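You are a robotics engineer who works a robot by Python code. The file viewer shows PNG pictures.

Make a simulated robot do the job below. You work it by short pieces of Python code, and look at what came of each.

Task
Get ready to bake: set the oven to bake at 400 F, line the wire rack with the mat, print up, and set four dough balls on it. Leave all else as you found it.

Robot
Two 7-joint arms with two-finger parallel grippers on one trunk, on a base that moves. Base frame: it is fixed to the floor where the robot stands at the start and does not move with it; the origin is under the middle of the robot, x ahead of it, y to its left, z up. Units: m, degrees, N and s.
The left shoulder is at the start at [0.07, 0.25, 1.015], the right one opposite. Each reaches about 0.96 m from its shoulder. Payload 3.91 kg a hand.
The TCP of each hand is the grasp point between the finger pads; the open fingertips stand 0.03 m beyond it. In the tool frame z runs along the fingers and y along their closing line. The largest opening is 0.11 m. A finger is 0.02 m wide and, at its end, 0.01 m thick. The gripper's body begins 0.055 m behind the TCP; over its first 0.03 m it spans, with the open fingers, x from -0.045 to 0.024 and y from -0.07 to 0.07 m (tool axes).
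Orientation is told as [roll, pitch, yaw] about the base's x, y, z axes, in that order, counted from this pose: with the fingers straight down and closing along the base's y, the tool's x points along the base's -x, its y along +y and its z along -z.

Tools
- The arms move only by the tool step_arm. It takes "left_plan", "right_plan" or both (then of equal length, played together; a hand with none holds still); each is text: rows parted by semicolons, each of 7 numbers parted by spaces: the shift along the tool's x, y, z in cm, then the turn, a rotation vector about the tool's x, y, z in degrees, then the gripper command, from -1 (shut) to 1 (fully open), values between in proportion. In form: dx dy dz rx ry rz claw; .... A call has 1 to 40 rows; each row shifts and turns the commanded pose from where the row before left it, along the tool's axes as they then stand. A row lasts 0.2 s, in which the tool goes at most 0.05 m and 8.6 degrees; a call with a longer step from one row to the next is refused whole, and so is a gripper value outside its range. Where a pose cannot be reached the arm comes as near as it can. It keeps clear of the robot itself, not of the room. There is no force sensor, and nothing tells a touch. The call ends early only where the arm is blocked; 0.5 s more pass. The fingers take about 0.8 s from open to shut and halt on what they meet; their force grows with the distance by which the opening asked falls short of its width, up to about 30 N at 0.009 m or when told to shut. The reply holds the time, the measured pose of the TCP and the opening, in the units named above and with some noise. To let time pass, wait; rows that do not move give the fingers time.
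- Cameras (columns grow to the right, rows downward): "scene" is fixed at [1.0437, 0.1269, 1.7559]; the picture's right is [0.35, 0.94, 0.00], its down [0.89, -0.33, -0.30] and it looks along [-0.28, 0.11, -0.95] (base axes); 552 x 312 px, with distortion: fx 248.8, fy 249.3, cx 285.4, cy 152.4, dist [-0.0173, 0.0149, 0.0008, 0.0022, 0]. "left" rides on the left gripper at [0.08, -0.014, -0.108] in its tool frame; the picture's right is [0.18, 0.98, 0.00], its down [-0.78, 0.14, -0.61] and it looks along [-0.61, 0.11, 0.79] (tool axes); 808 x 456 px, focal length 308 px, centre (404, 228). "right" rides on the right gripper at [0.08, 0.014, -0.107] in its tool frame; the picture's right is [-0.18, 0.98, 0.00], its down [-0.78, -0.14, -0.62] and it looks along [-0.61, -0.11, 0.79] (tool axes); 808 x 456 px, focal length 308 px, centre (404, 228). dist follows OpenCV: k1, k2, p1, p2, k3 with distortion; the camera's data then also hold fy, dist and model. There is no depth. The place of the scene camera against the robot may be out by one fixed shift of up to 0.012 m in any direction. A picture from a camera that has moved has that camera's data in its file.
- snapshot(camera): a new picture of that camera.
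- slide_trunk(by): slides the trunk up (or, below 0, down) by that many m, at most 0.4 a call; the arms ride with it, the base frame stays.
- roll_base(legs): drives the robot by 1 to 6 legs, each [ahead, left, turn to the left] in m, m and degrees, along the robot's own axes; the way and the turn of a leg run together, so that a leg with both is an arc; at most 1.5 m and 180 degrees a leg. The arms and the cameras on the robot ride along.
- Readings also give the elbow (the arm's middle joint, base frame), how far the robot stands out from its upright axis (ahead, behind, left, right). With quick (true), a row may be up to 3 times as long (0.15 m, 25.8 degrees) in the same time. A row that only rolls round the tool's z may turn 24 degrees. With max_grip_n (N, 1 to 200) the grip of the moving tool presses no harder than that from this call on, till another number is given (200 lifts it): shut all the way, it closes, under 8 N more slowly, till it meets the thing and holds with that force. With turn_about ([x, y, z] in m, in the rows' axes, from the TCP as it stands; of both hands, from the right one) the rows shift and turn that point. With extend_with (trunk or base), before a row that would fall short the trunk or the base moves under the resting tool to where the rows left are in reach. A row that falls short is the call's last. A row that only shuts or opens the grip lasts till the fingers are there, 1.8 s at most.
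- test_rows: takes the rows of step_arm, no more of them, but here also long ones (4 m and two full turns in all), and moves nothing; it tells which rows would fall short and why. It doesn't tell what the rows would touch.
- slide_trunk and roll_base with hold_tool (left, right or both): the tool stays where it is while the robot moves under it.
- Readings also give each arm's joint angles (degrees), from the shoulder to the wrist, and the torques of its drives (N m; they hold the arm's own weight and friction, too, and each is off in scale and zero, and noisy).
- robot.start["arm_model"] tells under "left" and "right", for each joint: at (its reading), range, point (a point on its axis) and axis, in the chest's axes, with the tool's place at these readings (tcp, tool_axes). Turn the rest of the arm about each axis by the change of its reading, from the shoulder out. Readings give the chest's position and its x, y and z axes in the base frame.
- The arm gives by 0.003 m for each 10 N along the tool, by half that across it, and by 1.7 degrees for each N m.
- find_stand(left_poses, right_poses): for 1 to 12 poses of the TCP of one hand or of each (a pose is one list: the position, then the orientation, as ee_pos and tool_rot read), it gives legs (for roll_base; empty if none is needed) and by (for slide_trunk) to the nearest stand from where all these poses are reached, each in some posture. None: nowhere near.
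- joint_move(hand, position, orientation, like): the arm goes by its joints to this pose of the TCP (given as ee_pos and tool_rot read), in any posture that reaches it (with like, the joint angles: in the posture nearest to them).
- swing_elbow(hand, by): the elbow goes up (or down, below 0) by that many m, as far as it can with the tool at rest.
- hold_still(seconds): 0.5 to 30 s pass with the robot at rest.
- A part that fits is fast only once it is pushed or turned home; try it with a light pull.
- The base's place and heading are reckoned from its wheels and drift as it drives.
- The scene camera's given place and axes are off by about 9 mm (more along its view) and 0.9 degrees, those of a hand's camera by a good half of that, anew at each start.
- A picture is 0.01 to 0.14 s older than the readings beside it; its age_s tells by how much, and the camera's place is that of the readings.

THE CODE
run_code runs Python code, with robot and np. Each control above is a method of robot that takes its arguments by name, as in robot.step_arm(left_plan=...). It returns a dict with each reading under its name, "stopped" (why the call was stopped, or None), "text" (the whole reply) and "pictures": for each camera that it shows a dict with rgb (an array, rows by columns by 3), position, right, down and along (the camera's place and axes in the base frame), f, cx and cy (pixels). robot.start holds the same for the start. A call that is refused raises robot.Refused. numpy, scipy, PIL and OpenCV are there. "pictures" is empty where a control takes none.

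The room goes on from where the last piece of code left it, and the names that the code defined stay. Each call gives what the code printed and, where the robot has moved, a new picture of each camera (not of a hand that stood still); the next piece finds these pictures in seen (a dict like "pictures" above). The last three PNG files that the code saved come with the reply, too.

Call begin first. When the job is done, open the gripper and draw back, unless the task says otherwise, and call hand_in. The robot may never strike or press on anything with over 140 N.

Request:
begin()

```text
The code runs in /workdir/runs/start0.
t: 0.0
left_ee_pos: [0.5836, 0.3718, 1.0396]
left_tool_rot: [0.1, -0.1, 0.0]
left_finger_gap: 0.1101
left_joint angles: [101.7, 55.0, -73.8, 91.4, -82.1, 115.3, -140.9]
left_joint torques: [18.05, -3.46, 7.68, 1.99, 0.27, -0.02, 0.15]
left_elbow: [0.3099, 0.5675, 1.0677]
right_ee_pos: [0.5685, -0.1653, 1.0373]
right_tool_rot: [0.0, 0.1, 0.0]
right_finger_gap: 0.11
right_joint angles: [97.8, 34.3, -68.1, 96.0, -80.1, 115.2, -114.8]
right_joint torques: [23.28, -2.84, 7.43, 0.7, 0.0, 0.39, -0.07]
right_elbow: [0.4042, -0.4613, 1.069]
trunk travel left (down, up): [-0.45, 0.49]
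robot x, y, heading: [0.0003, -0.0012, -0.0]
stands out: [0.642, 0.29, 0.647, 0.542]
chest position: [0.004, 0.0004, 1.0148]
chest axes: [[1.0, 0.0, -0.0041], [0.0, 1.0, -0.0007], [0.0041, 0.0007, 1.0]]
at 0 s; pictures: scene, right, left
```

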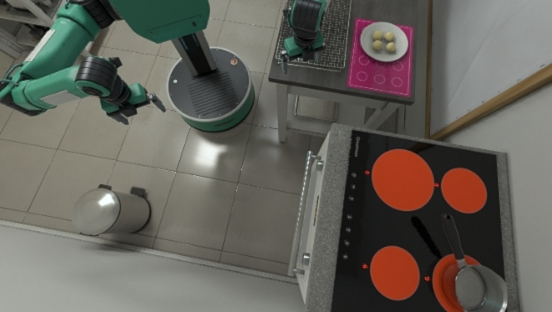

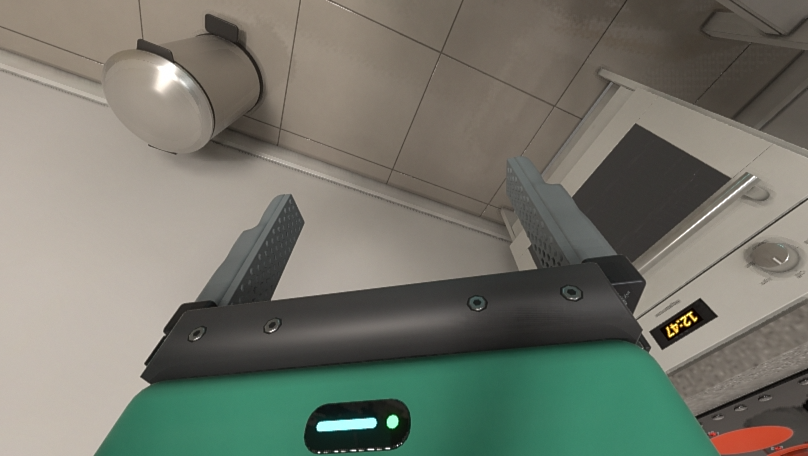

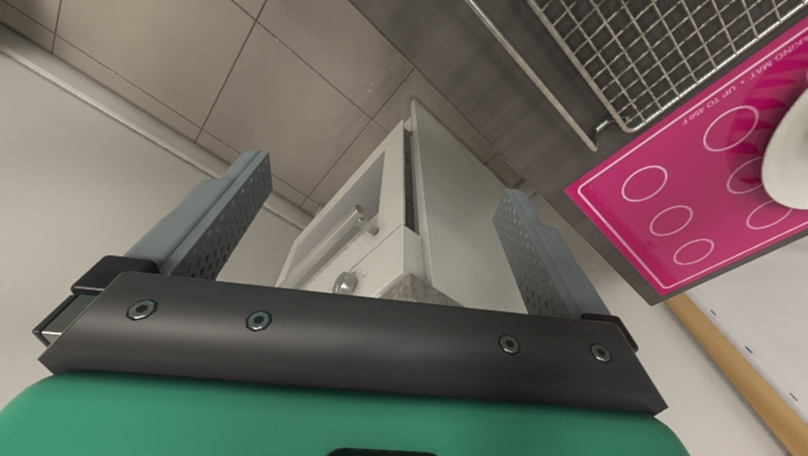

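```python
import numpy as np, cv2, json
from PIL import Image
from scipy.spatial.transform import Rotation as Rot
S=robot.start
print(S.keys())
for k,v in S['pictures'].items():
    print(k,{a:b for a,b in v.items() if a!='rgb'})
print(S['arm_model'])
def save(img,name,scale=1,crop=None):
    im=Image.fromarray(img)
    if crop: im=im.crop(crop)
    if scale!=1: im=im.resize((int(im.width*scale),int(im.height*scale)),Image.LANCZOS)
    im.save(name)
save(S['pictures']['scene']['rgb'],'a.png',3)
save(S['pictures']['scene']['rgb'],'b.png',7,(255,0,440,130))
```

```text
dict_keys(['stopped', 'text', 't', 'left_ee_pos', 'left_tool_rot', 'left_finger_gap', 'left_joint angles', 'left_joint torques', 'left_elbow', 'right_ee_pos', 'right_tool_rot', 'right_finger_gap', 'right_joint angles', 'right_joint torques', 'right_elbow', 'trunk travel left (down, up)', 'robot x, y, heading', 'stands out', 'chest position', 'chest axes', 'pictures', 'arm_model'])
scene {'position': array([1.0437, 0.1269, 1.7559]), 'right': array([0.3506, 0.9365, 0.    ]), 'down': array([ 0.8934, -0.3344, -0.3001]), 'along': array([-0.2811,  0.1052, -0.9539]), 'f': 248.8, 'cx': 285.4, 'cy': 152.4, 'fy': 249.3, 'dist': array([-0.0173,  0.0149,  0.0008,  0.0022,  0.    ]), 'model': 'radial', 'age_s': 0.103}
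right {'position': array([ 0.4885, -0.1486,  1.1449]), 'right': array([ 0.1767,  0.9843, -0.0022]), 'down': array([ 0.7762, -0.1379,  0.6152]), 'along': array([ 0.6053, -0.1105, -0.7883]), 'f': 308.0, 'cx': 404.0, 'cy': 228.0, 'age_s': 0.019}
left {'position': array([0.5037, 0.3608, 1.1454]), 'right': array([-1.783e-01,  9.840e-01, -8.000e-04]), 'down': array([0.7758, 0.141 , 0.6151]), 'along': array([ 0.6053,  0.1091, -0.7885]), 'f': 308.0, 'cx': 404.0, 'cy': 228.0, 'age_s': 0.041}
{'left': {'at': [101.68, 55.05, -73.84, 91.42, -82.1, 115.26, -140.92], 'range': [[-66.0, 170.0], [-23.0, 147.0], [-147.0, 147.0], [2.0, 144.0], [-164.0, 164.0], [-115.0, 115.0], [-172.0, 172.0]], 'point': [[0.0659, 0.1737, 0.0007], [0.0659, 0.2493, 0.0008], [0.1331, 0.3477, 0.015], [0.3043, 0.5661, 0.057], [0.3986, 0.5147, 0.1106], [0.5744, 0.3711, 0.2192], [0.5748, 0.3712, 0.1642]], 'axis': [[0.0, -1.0, -0.0007], [-0.2064, -0.0007, 0.9785], [-0.5605, -0.8196, -0.1188], [0.4215, -0.1589, -0.8928], [-0.6987, 0.5706, -0.4314], [0.6305, 0.7762, 0.0055], [-0.0075, -0.001, 1.0]], 'slides': [False, False, False, False, False, False, False], 'tcp': [0.5759, 0.3713, 0.0292], 'tool_axes': [[-1.0, 0.0001, -0.0075], [0.0001, 1.0, 0.001], [0.0075, 0.001, -1.0]]}, 'right': {'at': [97.84, 34.27, -68.05, 96.01, -80.1, 115.23, -114.82], 'range': [[-66.0, 170.0], [-23.0, 147.0], [-147.0, 147.0], [2.0, 144.0], [-164.0, 164.0], [-115.0, 115.0], [-172.0, 172.0]], 'point': [[0.0659, -0.1751, 0.0005], [0.0659, -0.2507, 0.0004], [0.164, -0.3183, 0.0143], [0.4024, -0.4606, 0.0556], [0.4642, -0.373, 0.1096], [0.5589, -0.1665, 0.2177], [0.5593, -0.1665, 0.1627]], 'axis': [[0.0, -1.0, -0.0007], [0.1404, 0.0007, -0.9901], [0.8182, -0.5632, 0.1157], [-0.3386, -0.3095, 0.8886], [0.3764, 0.821, 0.4294], [-0.9077, 0.4195,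 -0.0064], [0.0073, 0.0004, -1.0]], 'slides': [False, False, False, False, False, False, False], 'tcp': [0.5603, -0.1664, 0.0277], 'tool_axes': [[-1.0, -0.0004, -0.0073], [-0.0004, 1.0, 0.0004], [0.0073, 0.0004, -1.0]]}}
at 0 s; pictures: a.png, b.png
```

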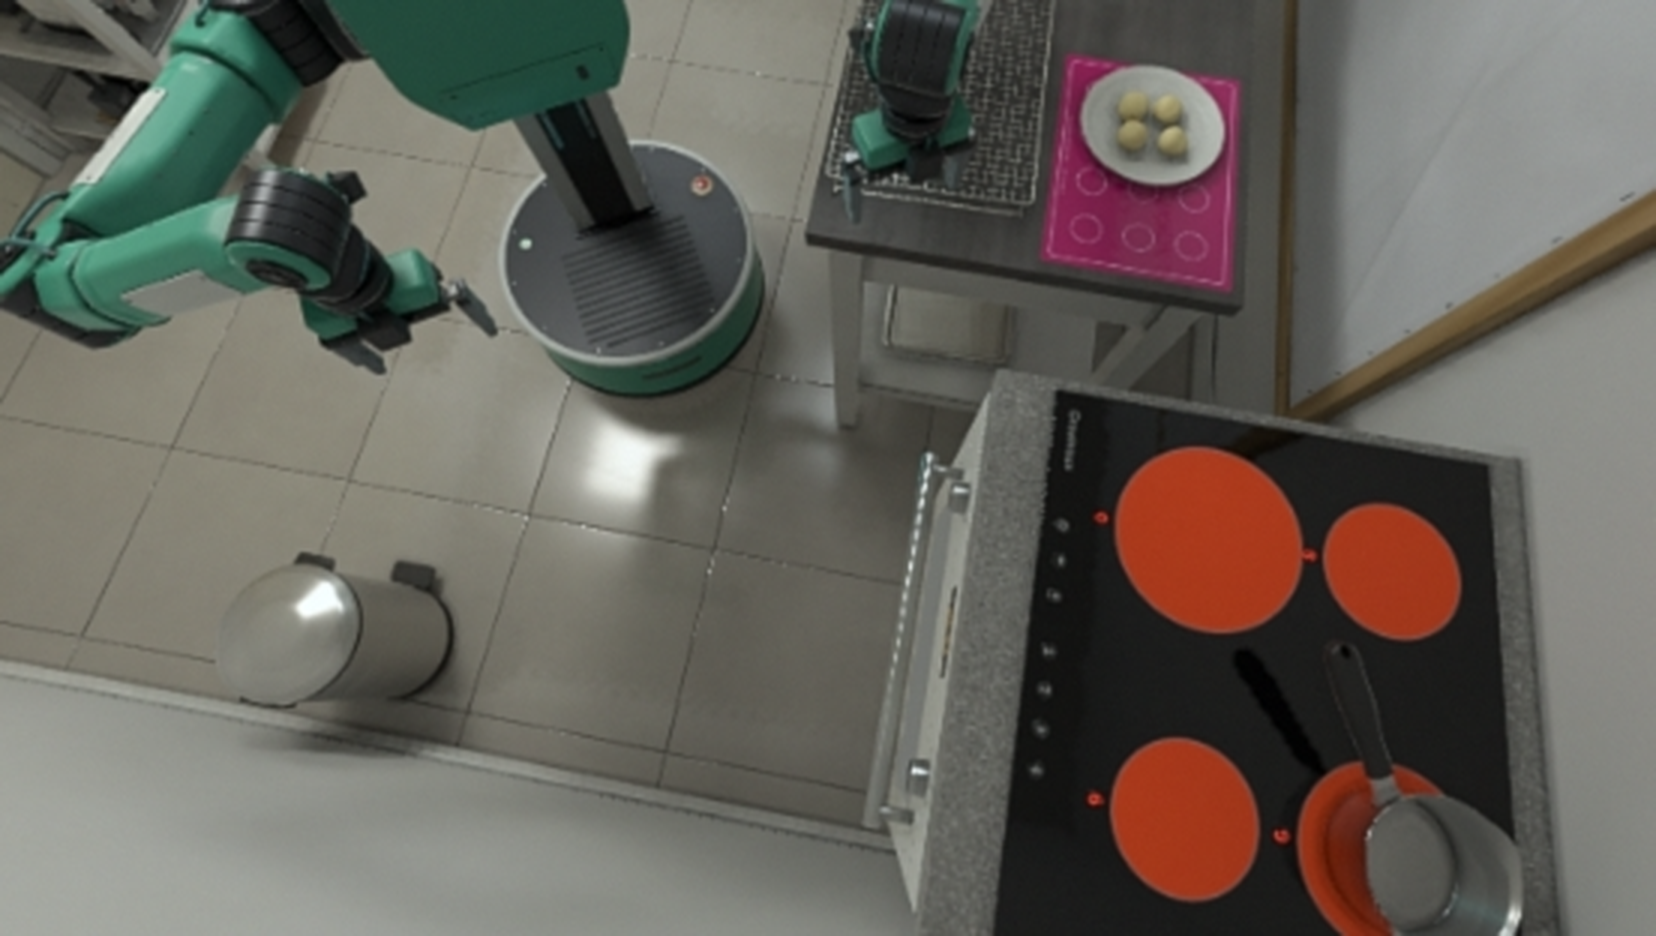

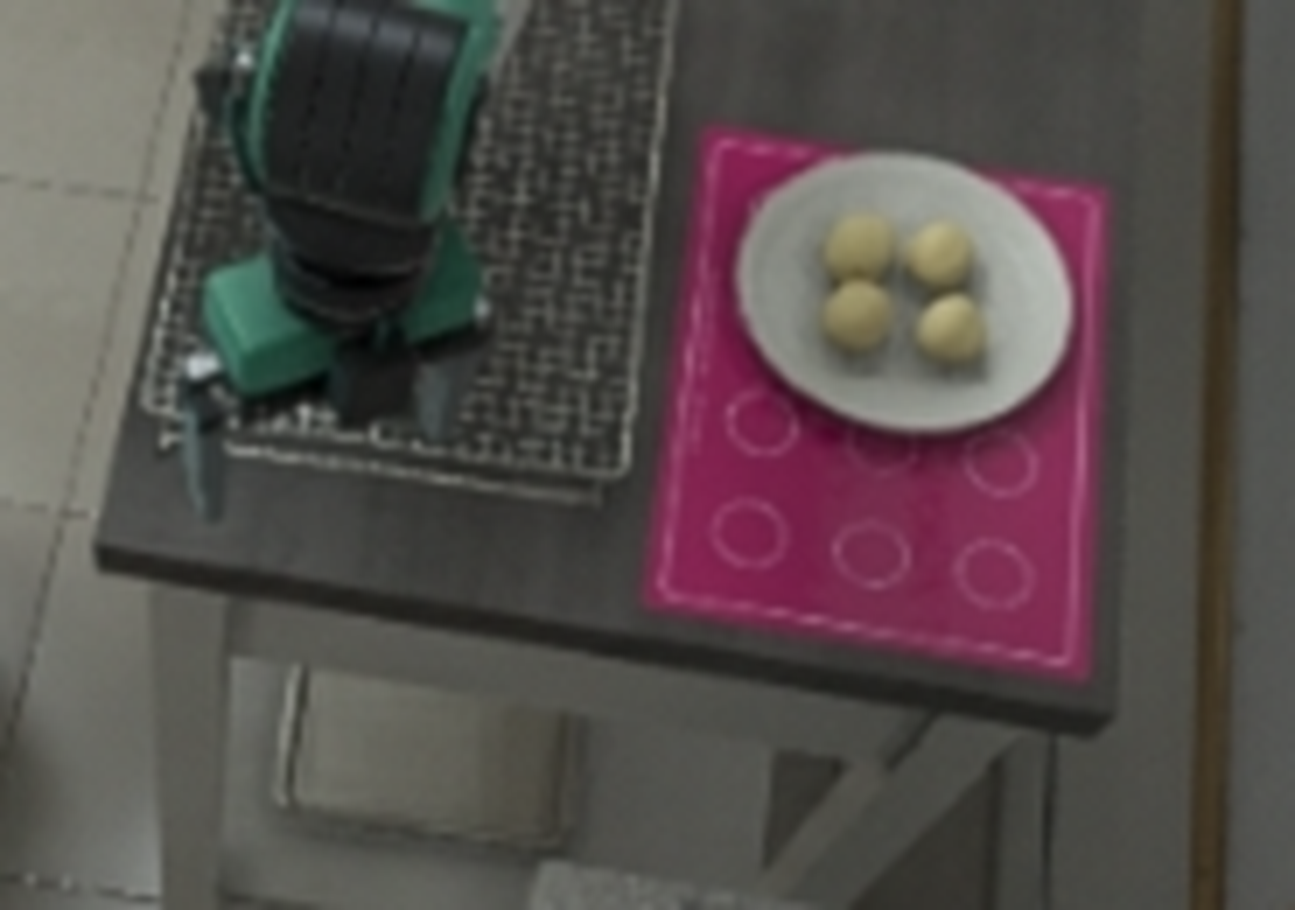

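```python
def ray(p,uv):
    u,v=uv
    if 'dist' in p:
        K=np.array([[p['f'],0,p['cx']],[0,p.get('fy',p['f']),p['cy']],[0,0,1]])
        x,y=cv2.undistortPoints(np.array([[[u,v]]],float),K,np.array(p['dist'],float))[0,0]
    else:
        x=(u-p['cx'])/p['f']; y=(v-p['cy'])/p['f']
    d=np.array(p['along'])+x*np.array(p['right'])+y*np.array(p['down'])
    return np.array(p['position']),d/np.linalg.norm(d)
def onz(p,uv,z):
    o,d=ray(p,uv); return o+d*(z-o[2])/d[2]
def onplane(p,uv,pt,n):
    o,d=ray(p,uv); return o+d*np.dot(np.array(pt)-o,n)/np.dot(d,n)
def proj(p,X):
    X=np.array(X,float)-p['position']
    c=np.array([X@p['right'],X@p['down'],X@p['along']])
    if 'dist' in p:
        K=np.array([[p['f'],0,p['cx']],[0,p.get('fy',p['f']),p['cy']],[0,0,1]])
        return cv2.projectPoints(c.reshape(1,3),np.zeros(3),np.zeros(3),K,np.array(p['dist'],float))[0][0,0]
    return np.array([p['cx']+p['f']*c[0]/c[2],p['cy']+p['f']*c[1]/c[2]])
def tri(*obs):
    A=np.zeros((3,3));b=np.zeros(3);rs=[]
    for p,uv in obs:
        o,d=ray(p,uv);M=np.eye(3)-np.outer(d,d);A+=M;b+=M@o;rs.append((o,M))
    X=np.linalg.solve(A,b)
    return X,[round(float(np.linalg.norm(M@(X-o))),4) for o,M in rs]
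np.set_printoptions(precision=4,suppress=True)
P0=S['pictures']
sc,l,r=P0['scene'],P0['left'],P0['right']
print('mat c1',tri((sc,(255+645/7,603/7)),(l,(563,190))))
print('mat c2',tri((sc,(255+1086/7,680/7)),(l,(661,297))))
print('rack c',tri((sc,(255+630/7,475/7)),(l,(630,131))))
print('knob L',tri((sc,(958/3,496/3)),(r,(777,257))))
print('handle end L',tri((sc,(930/3,456/3)),(r,(752,177))))
for n,uv in dict(tc1=(255+97/7,540/7),tc2=(255+1112/7,712/7),m3=(255+703/7,126/7),m4=(255+1110/7,188/7),rack1=(255+143/7,408/7),plate=(255+905/7,290/7)).items():
    print(n,onz(sc,uv,0.85))
for n,uv in dict(c1=(999/3,370/3),c2=(1520/3,459/3),c3=(918/3,912/3)).items():
    print(n,onz(sc,uv,0.9))
for n,uv in dict(w1=(0,668/3),w2=(890/3,848/3),bin=(400/3,640/3),leg=(848/3,425/3)).items():
    print(n,onz(sc,uv,0.0))
```

```text
mat c1 (array([0.6229, 0.5386, 0.8993]), [0.006, 0.006])
mat c2 (array([0.7523, 0.7509, 0.8904]), [0.0084, 0.0084])
rack c (array([0.5559, 0.554 , 0.9174]), [0.0086, 0.0086])
knob L (array([0.8717, 0.3252, 0.8277]), [0.0102, 0.0102])
handle end L (array([0.7892, 0.3282, 0.7412]), [0.0128, 0.0128])
tc1 [0.4402 0.2778 0.85  ]
tc2 [0.7573 0.7939 0.85  ]
m3 [0.2811 0.7567 0.85  ]
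m4 [0.4202 0.9823 0.85  ]
rack1 [0.3605 0.336  0.85  ]
plate [0.4461 0.8201 0.85  ]
c1 [0.7472 0.428  0.9   ]
c2 [1.0722 0.9665 0.9   ]
c3 [1.2638 0.1106 0.9   ]
w1 [ 0.3105 -1.6751  0.    ]
w2 [1.3637 0.0827 0.    ]
bin [ 0.5693 -0.8203  0.    ]
leg [0.4402 0.3309 0.    ]
at 0 s; pictures: none, as the robot has not moved
```

```python
R0=np.diag([-1.,1,-1])
last=dict(S)
grip={'left':1.0,'right':1.0}
def rpy2R(rpy): return Rot.from_euler('xyz',rpy,degrees=True).as_matrix()@R0
def R2rpy(R): return Rot.from_matrix(R@R0.T).as_euler('xyz',degrees=True)
def upd(r):
    global last
    if 'left_ee_pos' in r: last=r
    if r.get('stopped'): print('STOPPED:',r['stopped'])
    return r
def pose(h): return np.array(last[h+'_ee_pos'],float),rpy2R(last[h+'_tool_rot'])
def rows_to(p0,Ra,p1,Rb,g,step=0.03,astep=7.0,n=None):
    rv=Rot.from_matrix(Ra.T@Rb).as_rotvec()
    if n is None: n=int(max(1,np.ceil(np.linalg.norm(p1-p0)/step),np.ceil(np.degrees(np.linalg.norm(rv))/astep)))
    out=[];R=Ra.copy()
    dR=Rot.from_rotvec(rv/n).as_matrix()
    for i in range(n):
        d=R.T@((p1-p0)/n)
        out.append(list(d*100)+list(np.degrees(rv/n))+[g])
        R=R@dR
    return out
def txt(rows): return '; '.join(' '.join('%.4f'%x for x in r) for r in rows)
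def show(h=None):
    for hh in ([h] if h else ['left','right']):
        p=np.array(last[hh+'_ee_pos'])
        print(hh,'pos',p,'room',toroom(p),'rpy',last[hh+'_tool_rot'],'gap',last[hh+'_finger_gap'],'\n   q',last[hh+'_joint angles'],'elbow room',toroom(last[hh+'_elbow']))
    if not h: print('base',last['robot x, y, heading'],'trunk',last['trunk travel left (down, up)'],'out',last['stands out'],'t',last['t'])
TH=59.0
RZ=Rot.from_euler('z',TH,degrees=True).as_matrix()
def toroom(p): return RZ.T@np.array(p,float)
def W(u,w,z): return RZ@np.array([u,w,z],float)
def RR(roll,pitch,yaw): return RZ@rpy2R([roll,pitch,yaw])
def plan(h,wps,g=None,step=0.03,astep=7.0):
    p,R=pose(h);rows=[]
    g=grip[h] if g is None else g
    for w in wps:
        p1=p if w[0] is None else np.array(w[0],float); R1=R if w[1] is None else w[1]
        rows+=rows_to(p,R,p1,R1,g,step,astep);p,R=p1,R1
    return rows
def run(h,rows,**kw):
    r=None
    for i in range(0,len(rows),40):
        r=upd(robot.step_arm(**{h+'_plan':txt(rows[i:i+40])},**kw))
        grip[h]=rows[min(i+40,len(rows))-1][6]
        if r.get('stopped'): print(r['text'][:600]);break
    return r
def goto(h,p=None,R=None,g=None,step=0.03,astep=7.0,**kw):
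    r=run(h,plan(h,[(p,R)],g,step,astep),**kw)
    if p is not None:
        e=np.linalg.norm(pose(h)[0]-p)
        if e>0.004: print('pos err',pose(h)[0]-p)
    return r
def test(h,wps):
    rows=plan(h,wps,None,0.1,20)
    print(robot.test_rows(**{h+'_plan':txt(rows)})['text'])
def setgrip(h,g,**kw):
    r=run(h,[[0,0,0,0,0,0,g]],**kw); print(h,'gap',last[h+'_finger_gap']); return r
def snap(c):
    r=robot.snapshot(camera=c); upd(r); return r['pictures'][c]
r=upd(robot.slide_trunk(by=0.25)); show()
print(r['text'])
```

```text
left pos [0.5856 0.3731 1.2876] room [ 0.6214 -0.3098  1.2876] rpy [0.0, 0.0, 0.0] gap 0.1101 
   q [101.6, 55.0, -73.6, 91.4, -82.1, 115.4, -140.9] elbow room [0.6449 0.0286 1.3206]
right pos [ 0.5689 -0.1644  1.2864] room [ 0.1521 -0.5723  1.2864] rpy [0.0, 0.1, 0.0] gap 0.11 
   q [97.9, 34.2, -68.1, 96.0, -80.0, 115.3, -114.7] elbow room [-0.1875 -0.5868  1.3194]
base [0.0003, -0.0012, -0.0] trunk [-0.7, 0.24] out [0.644, 0.29, 0.647, 0.541] t 3.8
t: 3.8
left_ee_pos: [0.5856, 0.3731, 1.2876]
left_tool_rot: [0.0, 0.0, 0.0]
left_finger_gap: 0.1101
left_joint angles: [101.6, 55.0, -73.6, 91.4, -82.1, 115.4, -140.9]
left_joint torques: [18.93, -3.82, 7.59, 2.42, 0.48, 0.05, 0.16]
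left_elbow: [0.3076, 0.5675, 1.3206]
right_ee_pos: [0.5689, -0.1644, 1.2864]
right_tool_rot: [0.0, 0.1, 0.0]
right_finger_gap: 0.11
right_joint angles: [97.9, 34.2, -68.1, 96.0, -80.0, 115.3, -114.7]
right_joint torques: [23.89, -2.64, 7.88, 0.94, 0.11, 0.41, -0.03]
right_elbow: [0.4064, -0.4629, 1.3194]
trunk travel left (down, up): [-0.7, 0.24]
robot x, y, heading: [0.0003, -0.0012, -0.0]
stands out: [0.644, 0.29, 0.647, 0.541]
chest position: [0.0058, 0.0015, 1.2635]
chest axes: [[1.0, 0.0, -0.0045], [0.0, 1.0, -0.0007], [0.0045, 0.0007, 1.0]]
at 4 s; pictures: scene, right, left
```

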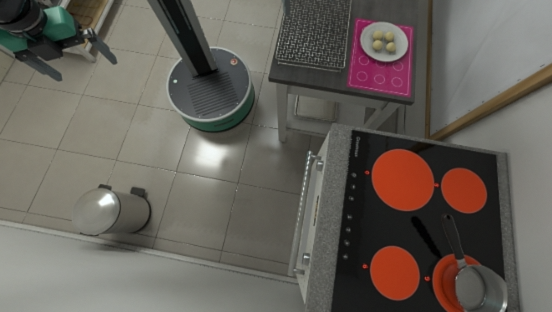

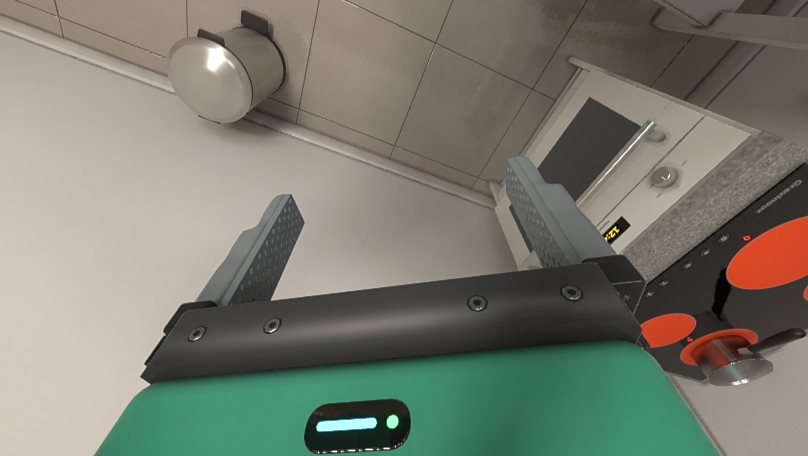

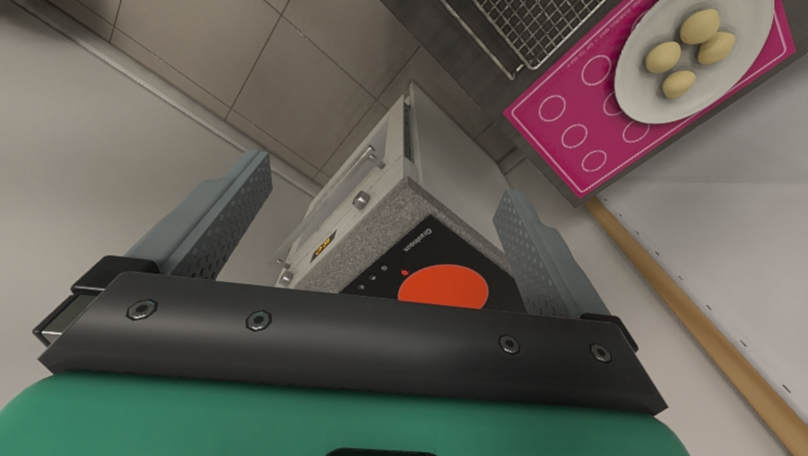

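```python
L1=seen['left'];R1=seen['right'];SC1=seen['scene']
save(SC1['rgb'],'b.png',7,(255,0,440,130))
test('left',[(W(0.6,-0.2,1.29),RR(0,0,0))])
test('left',[(W(0.6,-0.2,1.29),RR(0,0,60))])
test('left',[(W(0.6,-0.2,1.29),RR(0,0,-120))])
```

```text
every row is in reach
every row is in reach
left hand would fall short: row 3, 4 (row 3: joint 6, 7 at its end (1 is at the shoulder); short by 0.021 m and 12.0 degrees; another posture of the arm reaches the last pose; with extend_with the robot looks for a place from which the rows are in reach)
at 4 s; pictures: scene, b.png
```

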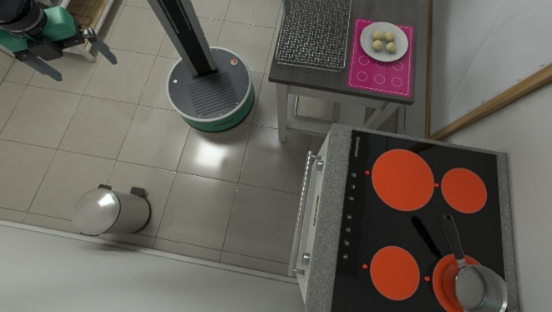

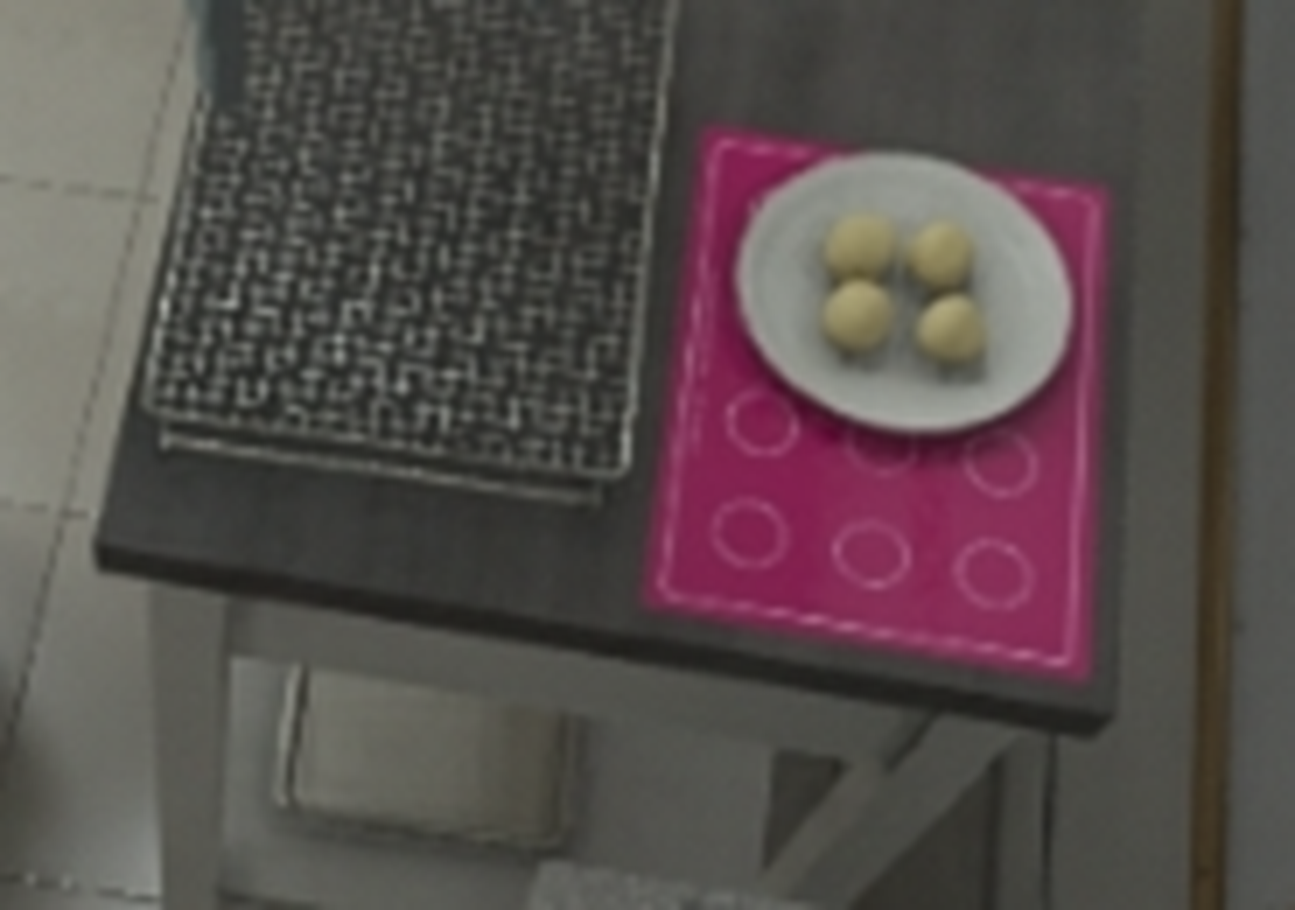

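```python
goto('left',W(0.6,-0.2,1.32),RR(0,-15,60)); show('left')
```

```text
left pos [0.4783 0.4097 1.3208] room [ 0.5975 -0.199   1.3208] rpy [-0.1, -14.8, 119.1] gap 0.1101 
   q [141.0, 60.3, -117.7, 104.4, -68.6, 115.3, -21.8] elbow room [0.6156 0.1212 1.4256]
at 8 s; pictures: scene, left
```

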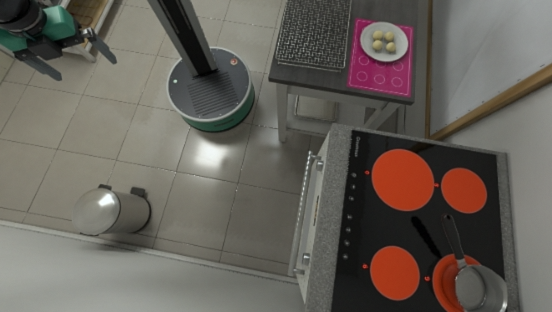

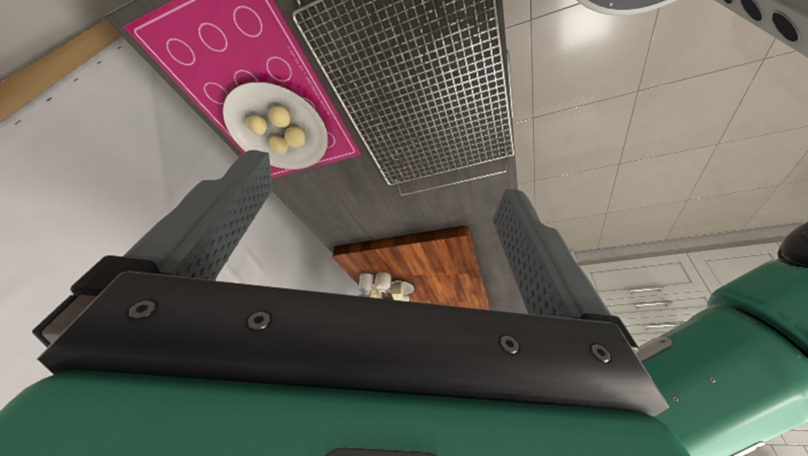

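```python
L2=seen['left']
save(L2['rgb'],'a.png',3,(100,0,560,310))
test('left',[(W(0.55,-0.15,1.42),RR(0,-50,70))])
goto('left',W(0.55,-0.15,1.42),RR(0,-50,70)); show('left')
L3=snap('left'); save(np.ascontiguousarray(L3['rgb'][::-1,::-1]),'b.png',2)
```

```text
left hand would fall short: row 2 (row 2: joint 3, 6 at its end (1 is at the shoulder); short by 0.061 m and 18.0 degrees; another posture of the arm reaches the last pose; with extend_with the robot looks for a place from which the rows are in reach)
pos err [ 0.0343  0.0089 -0.0495]
left pos [0.4461 0.4031 1.3705] room [ 0.5753 -0.1748  1.3705] rpy [1.0, -32.5, 123.5] gap 0.1101 
   q [161.2, 42.3, -146.0, 103.1, -57.9, 115.9, -24.9] elbow room [0.5299 0.1069 1.5467]
at 10 s; pictures: scene, left, a.png, b.png
```

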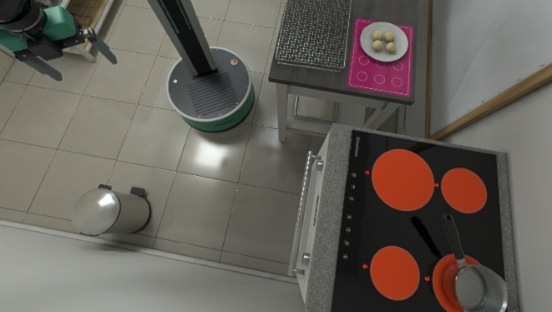

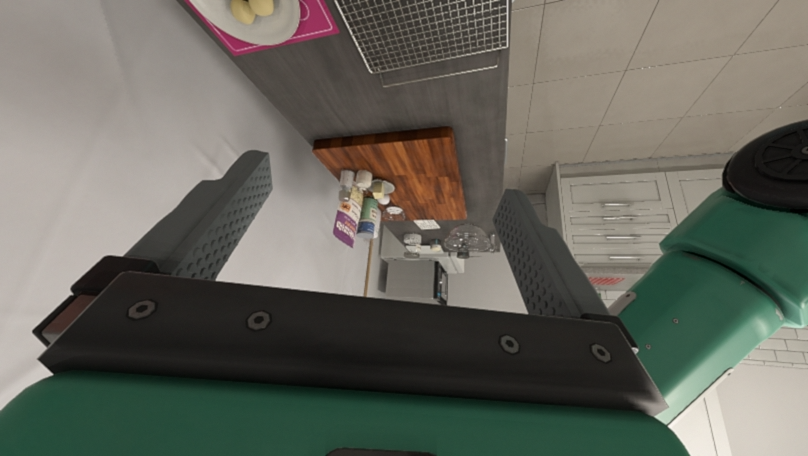

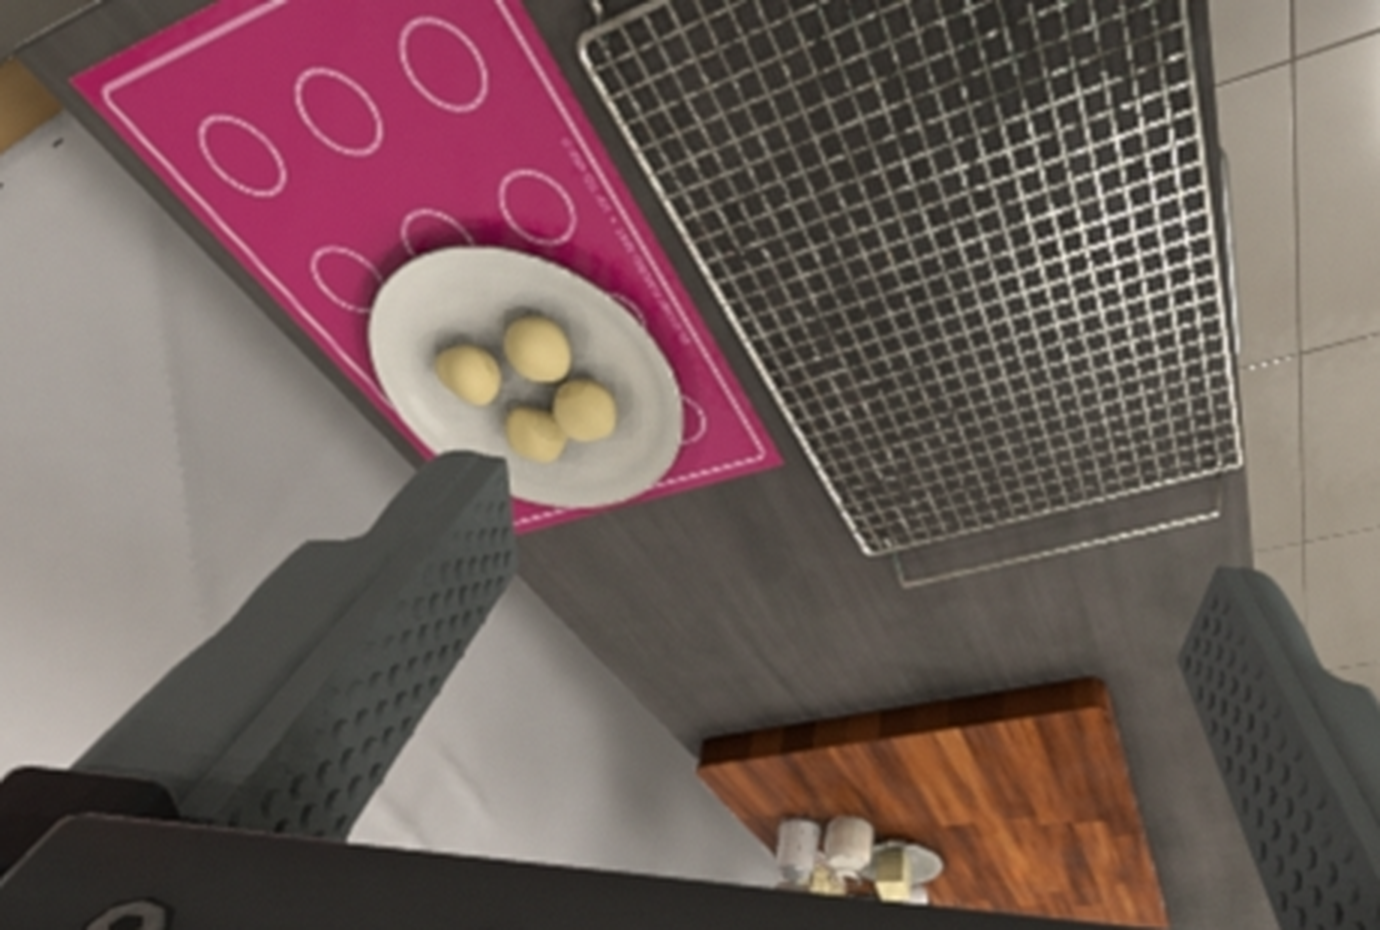

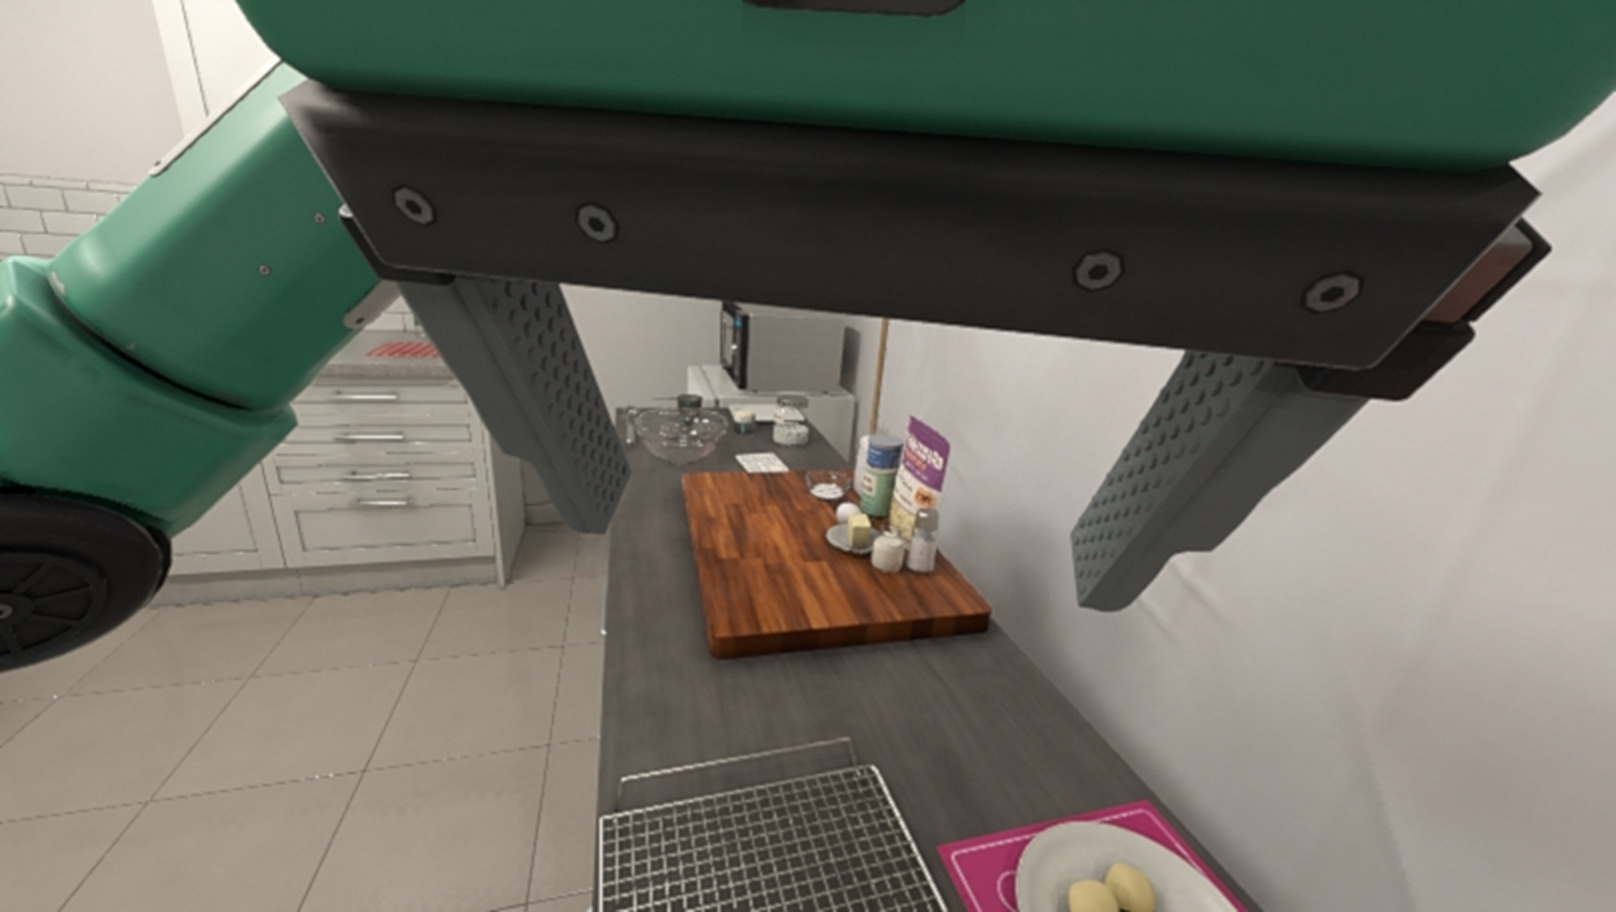

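```python
def l2(u,v): return (100+u/3,v/3)
def l3(u,v): return (807-u/2+0.5,455-v/2+0.5)
def T(n,*o):
    X,e=tri(*o); print(n,toroom(X),e); return X
T('mat far right',(L2,l2(70,78)),(L1,(581,203)),(l,(661,297)))
T('mat near left',(L2,l2(783,463)),(L3,l3(937,848)))
T('mat far left',(L1,(796,50)),(L3,l3(1147,800)))
T('mat near right',(L1,(503,113)),(l,(563,190)))
T('rack far left',(L2,l2(868,556)),(L3,l3(876,765)))
T('rack near left',(L2,l2(1241,463)),(L3,l3(600,817)))
T('rack far right',(L2,l2(580,38)),(L1,(531,70)),(l,(630,131)))
T('rack foot far left',(L2,l2(903,586)),(L3,l3(850,740)))
T('board far',(L2,l2(703,742)),(L3,l3(988,630)))
T('board near',(L2,l2(1100,680)),(L3,l3(716,657)))
T('ball',(L2,l2(466,374)),(L1,(679,84)))
T('ball',(L2,l2(538,347)),(L1,(663,57)))
T('ball',(L2,l2(585,411)),(L1,(700,26)))
T('ball',(L2,l2(537,434)),(L1,(716,47)))
T('knob',(R1,(665,177)),(r0:=P0['right'],(777,257)),(L1,(360,200)))
```

```text
mat far right [ 1.0899 -0.2692  0.849 ] [0.0044, 0.0029, 0.003]
mat near left [ 0.7668 -0.0002  0.9801] [0.0008, 0.0008]
mat far left [ 0.827  -0.0841  1.1213] [0.0116, 0.0116]
mat near right [ 0.8028 -0.261   0.8678] [0.0007, 0.0007]
rack far left [0.7281 0.0449 1.025 ] [0.0004, 0.0004]
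rack near left [0.5159 0.0999 0.9585] [0.0001, 0.0001]
rack far right [ 0.7885 -0.1932  0.8737] [0.0108, 0.008, 0.0048]
rack foot far left [0.7193 0.0791 1.0196] [0.0008, 0.0008]
board far [0.9252 0.1944 1.0214] [0.0001, 0.0001]
board near [0.6251 0.2092 1.0163] [0.0003, 0.0003]
ball [ 1.0309 -0.0296  0.8126] [0.0102, 0.0102]
ball [ 0.967  -0.0295  0.8089] [0.0097, 0.0097]
ball [0.9383 0.0073 0.8505] [0.0103, 0.0103]
ball [1.0139 0.0322 0.8146] [0.0098, 0.0098]
knob [ 0.742  -0.5924  0.8168] [0.0045, 0.0013, 0.0032]
at 10 s; pictures: none, as the robot has not moved
```

```python
goto('left',[0.52,0.36,1.3],rpy2R([0,0,20]))
r=upd(robot.roll_base(legs=[[0,0,59],[0,-0.25,0]])); show()
```

```text
left pos [0.175  0.5007 1.3023] room [0.5193 0.1079 1.3023] rpy [0.1, -0.1, 78.8] gap 0.1101 
   q [140.2, 57.8, -120.3, 103.0, -63.1, 97.9, -120.0] elbow room [0.2235 0.3332 1.4316]
right pos [0.6487 0.2731 1.2878] room [ 0.5682 -0.4154  1.2878] rpy [-0.1, 0.1, 59.0] gap 0.11 
   q [97.9, 34.3, -68.1, 96.0, -80.0, 115.3, -114.8] elbow room [ 0.4052 -0.7087  1.3186]
base [0.2144, -0.1318, 59.2] trunk [-0.7, 0.24] out [0.622, 0.29, 0.662, 0.543] t 18.2
at 18 s; pictures: scene, right, left
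```

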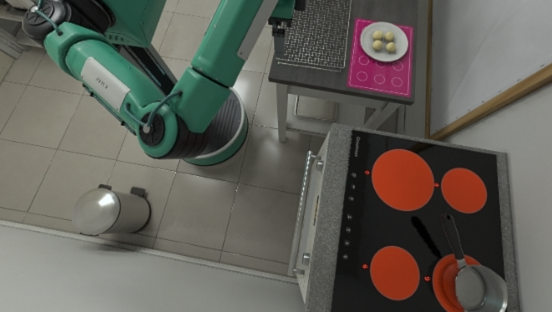

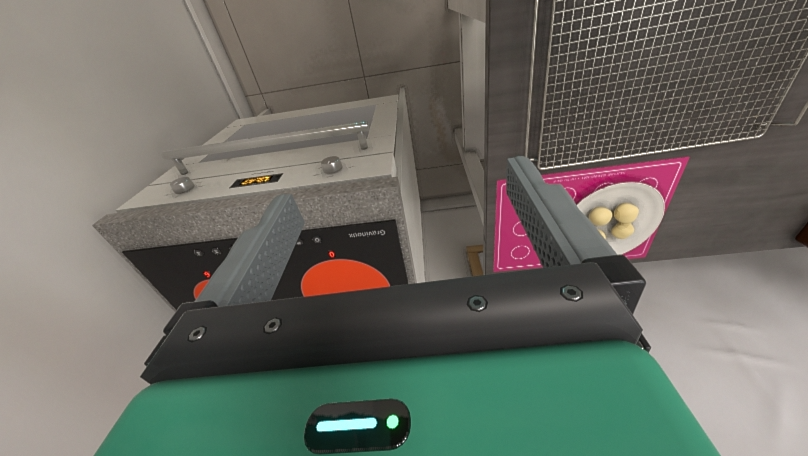

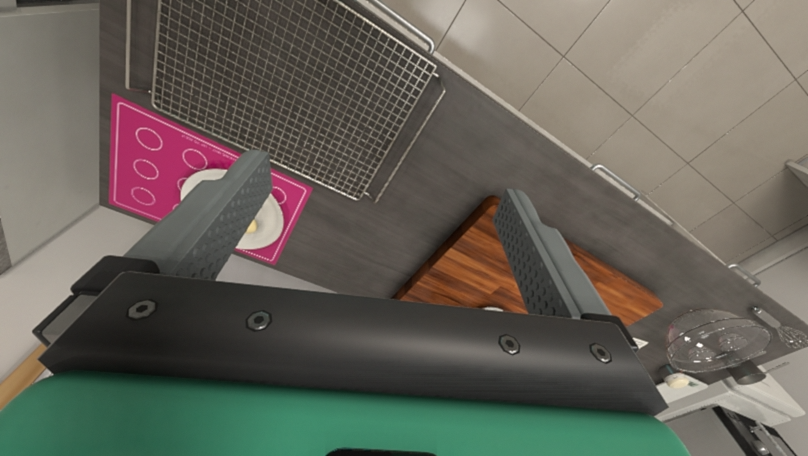

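```python
R2=seen['right'];L4=seen['left']
test('right',[(W(0.45,-0.72,1.15),RR(0,-45,0))])
goto('right',W(0.45,-0.72,1.15),RR(0,-45,0))
upd(robot.slide_trunk(by=-0.2)); show()
```

```text
every row is in reach
pos err [-0.0031 -0.0001 -0.0025]
left pos [0.1729 0.5006 1.1016] room [0.5181 0.1096 1.1016] rpy [0.1, -0.1, 78.9] gap 0.1101 
   q [139.8, 57.7, -120.5, 102.8, -63.2, 97.6, -120.2] elbow room [0.2253 0.3337 1.235 ]
right pos [0.8467 0.0144 0.9479] room [ 0.4484 -0.7183  0.9479] rpy [-0.2, -45.0, 59.1] gap 0.11 
   q [88.2, 105.3, -85.2, 135.9, -114.2, 54.0, -141.0] elbow room [-0.0182 -0.8907  1.0715]
base [0.2142, -0.1317, 59.2] trunk [-0.5, 0.44] out [0.574, 0.29, 0.662, 0.714] t 24.0
at 24 s; pictures: scene, right, left
```

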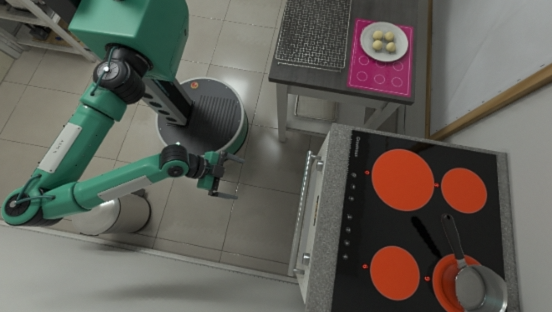

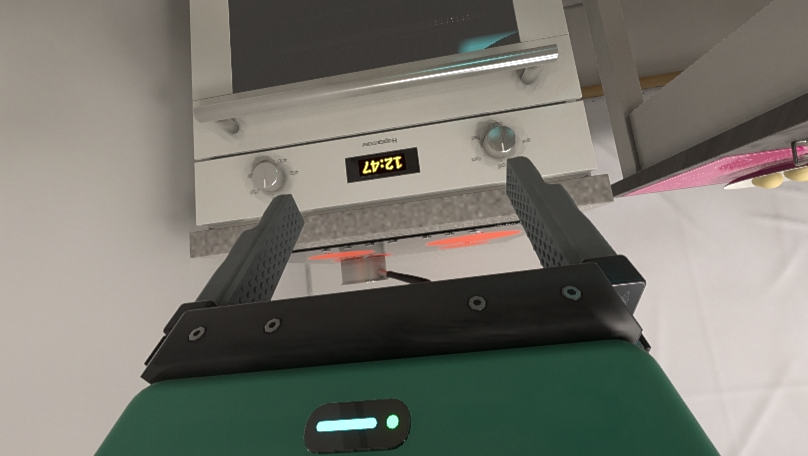

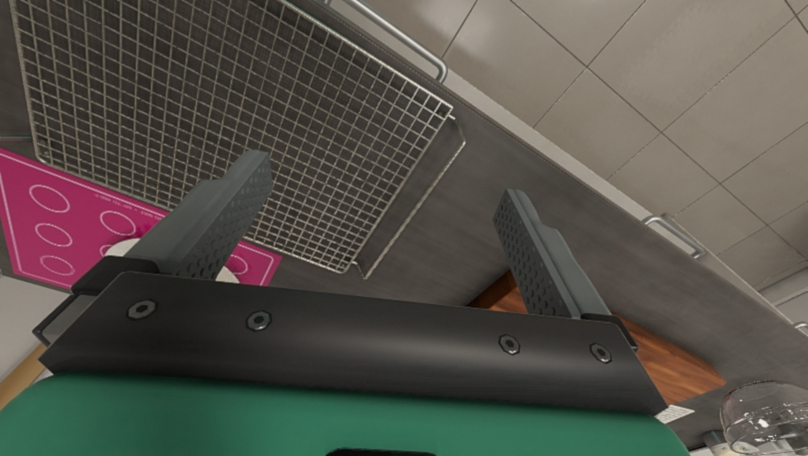

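```python
R3=seen['right'];L5=seen['left']
T('knobL',(R3,(500,140)),(R2,(332,164)))
T('knobR',(R3,(266,176)),(R2,(180,185)))
T('handleL',(R3,(557,51)),(R2,(368,126)))
T('handleR',(R3,(196,113)),(R2,(163,154)))
T('disp',(R3,(382,165)),(R2,(257,181)))
T('top L',(R3,(611,200)),(R2,(397,186)))
T('panel bot L',(R3,(582,99)),(R2,(393,152)))
goto('right',W(0.60,-0.59,0.87),RR(0,-58,0)); show('right')
R4=snap('right')
def flip(p,name,scale=2,crop=None):
    im=Image.fromarray(p['rgb'])
    if crop: im=im.crop(crop)
    im=im.resize((int(im.width*scale),int(im.height*scale)),Image.LANCZOS).rotate(180); im.save(name)
flip(R4,'a.png',4,(250,80,600,300))
```

```text
knobL [ 0.7464 -0.6002  0.8046] [0.0013, 0.0013]
knobR [ 0.7347 -0.9447  0.8044] [0.0018, 0.0018]
handleL [ 0.7109 -0.5208  0.7128] [0.001, 0.001]
handleR [ 0.6899 -1.0166  0.7133] [0.0019, 0.0019]
disp [ 0.7539 -0.7716  0.8094] [0.0024, 0.0024]
top L [ 0.7639 -0.4636  0.9084] [0.0017, 0.0017]
panel bot L [ 0.7628 -0.4745  0.7583] [0.0009, 0.0009]
right pos [0.8142 0.2082 0.8713] room [ 0.5978 -0.5907  0.8713] rpy [0.3, -58.0, 58.9] gap 0.11 
   q [76.6, 72.8, -91.1, 125.7, -158.3, 54.6, -102.5] elbow room [ 0.2043 -0.8732  1.0369]
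at 27 s; pictures: scene, right, a.png
```

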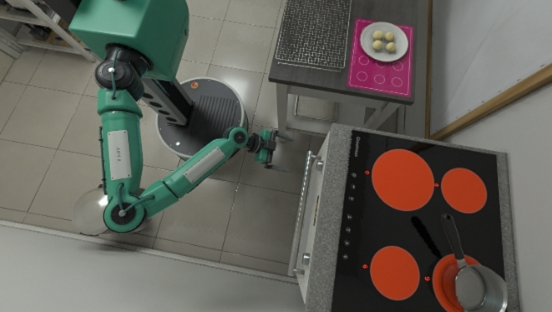

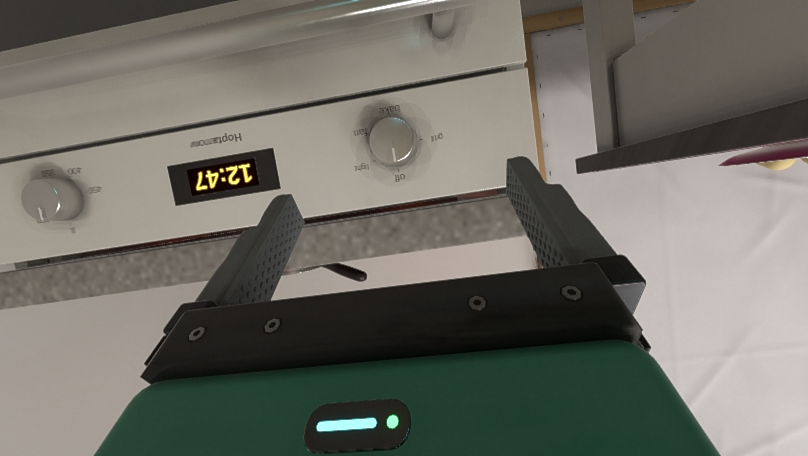

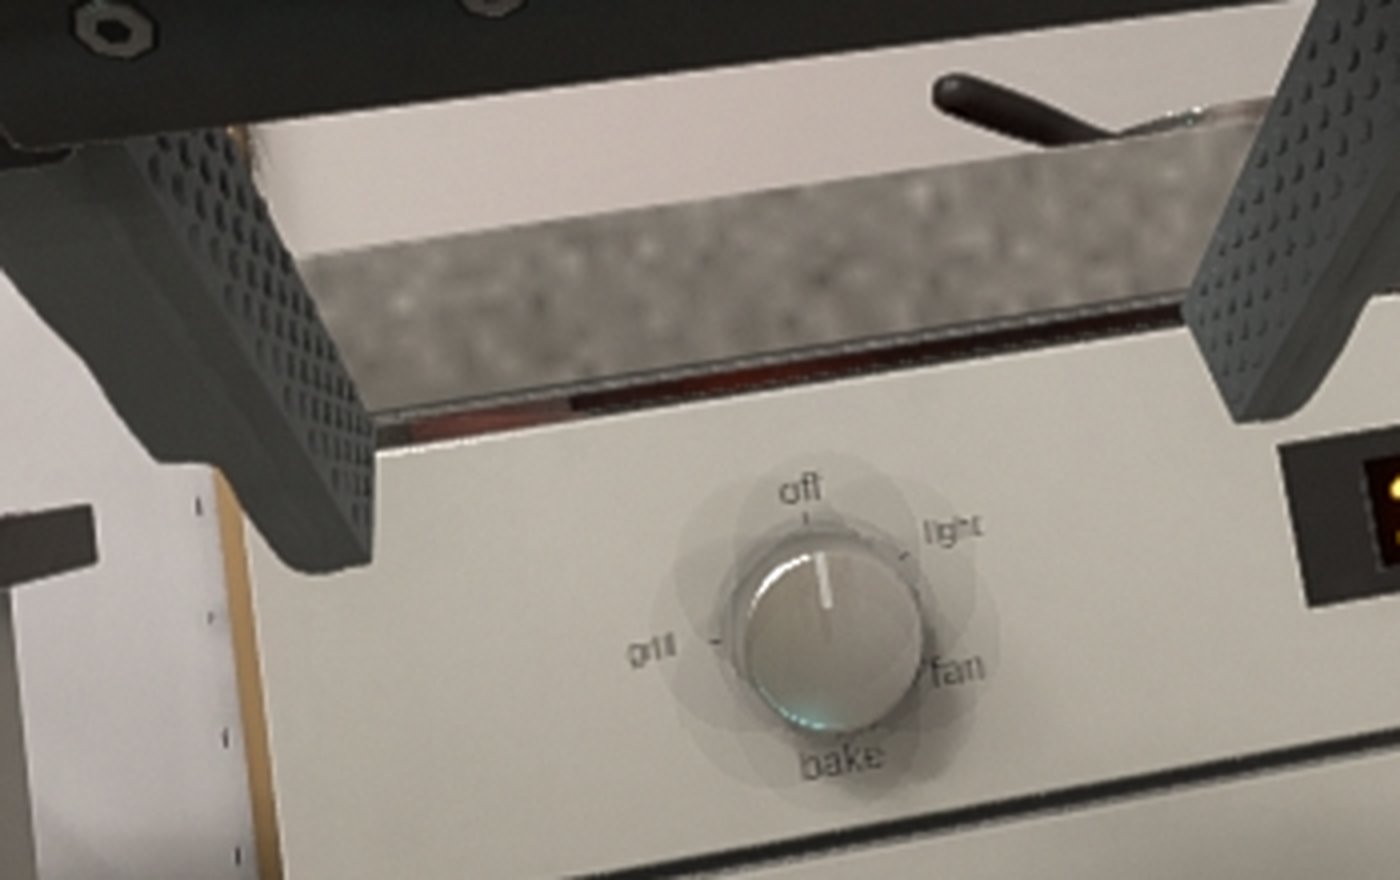

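```python
RV=[R2,R3,R4]
goto('right',W(0.64,-0.60,0.83),RR(0,-58,0)); RV.append(snap('right')); flip(RV[-1],'a.png',4,(250,80,600,300))
goto('right',W(0.60,-0.77,0.84),RR(0,-58,0)); RV.append(snap('right')); show('right')
test('right',[(W(0.63,-0.92,0.83),RR(0,-58,-10))])
```

```text
right pos [0.9665 0.1164 0.8407] room [ 0.5976 -0.7685  0.8407] rpy [-0.3, -57.9, 59.1] gap 0.11 
   q [73.5, 87.3, -92.4, 110.9, -150.0, 27.0, -117.2] elbow room [ 0.1072 -0.8948  1.0544]
every row is in reach
at 30 s; pictures: scene, right, a.png
```

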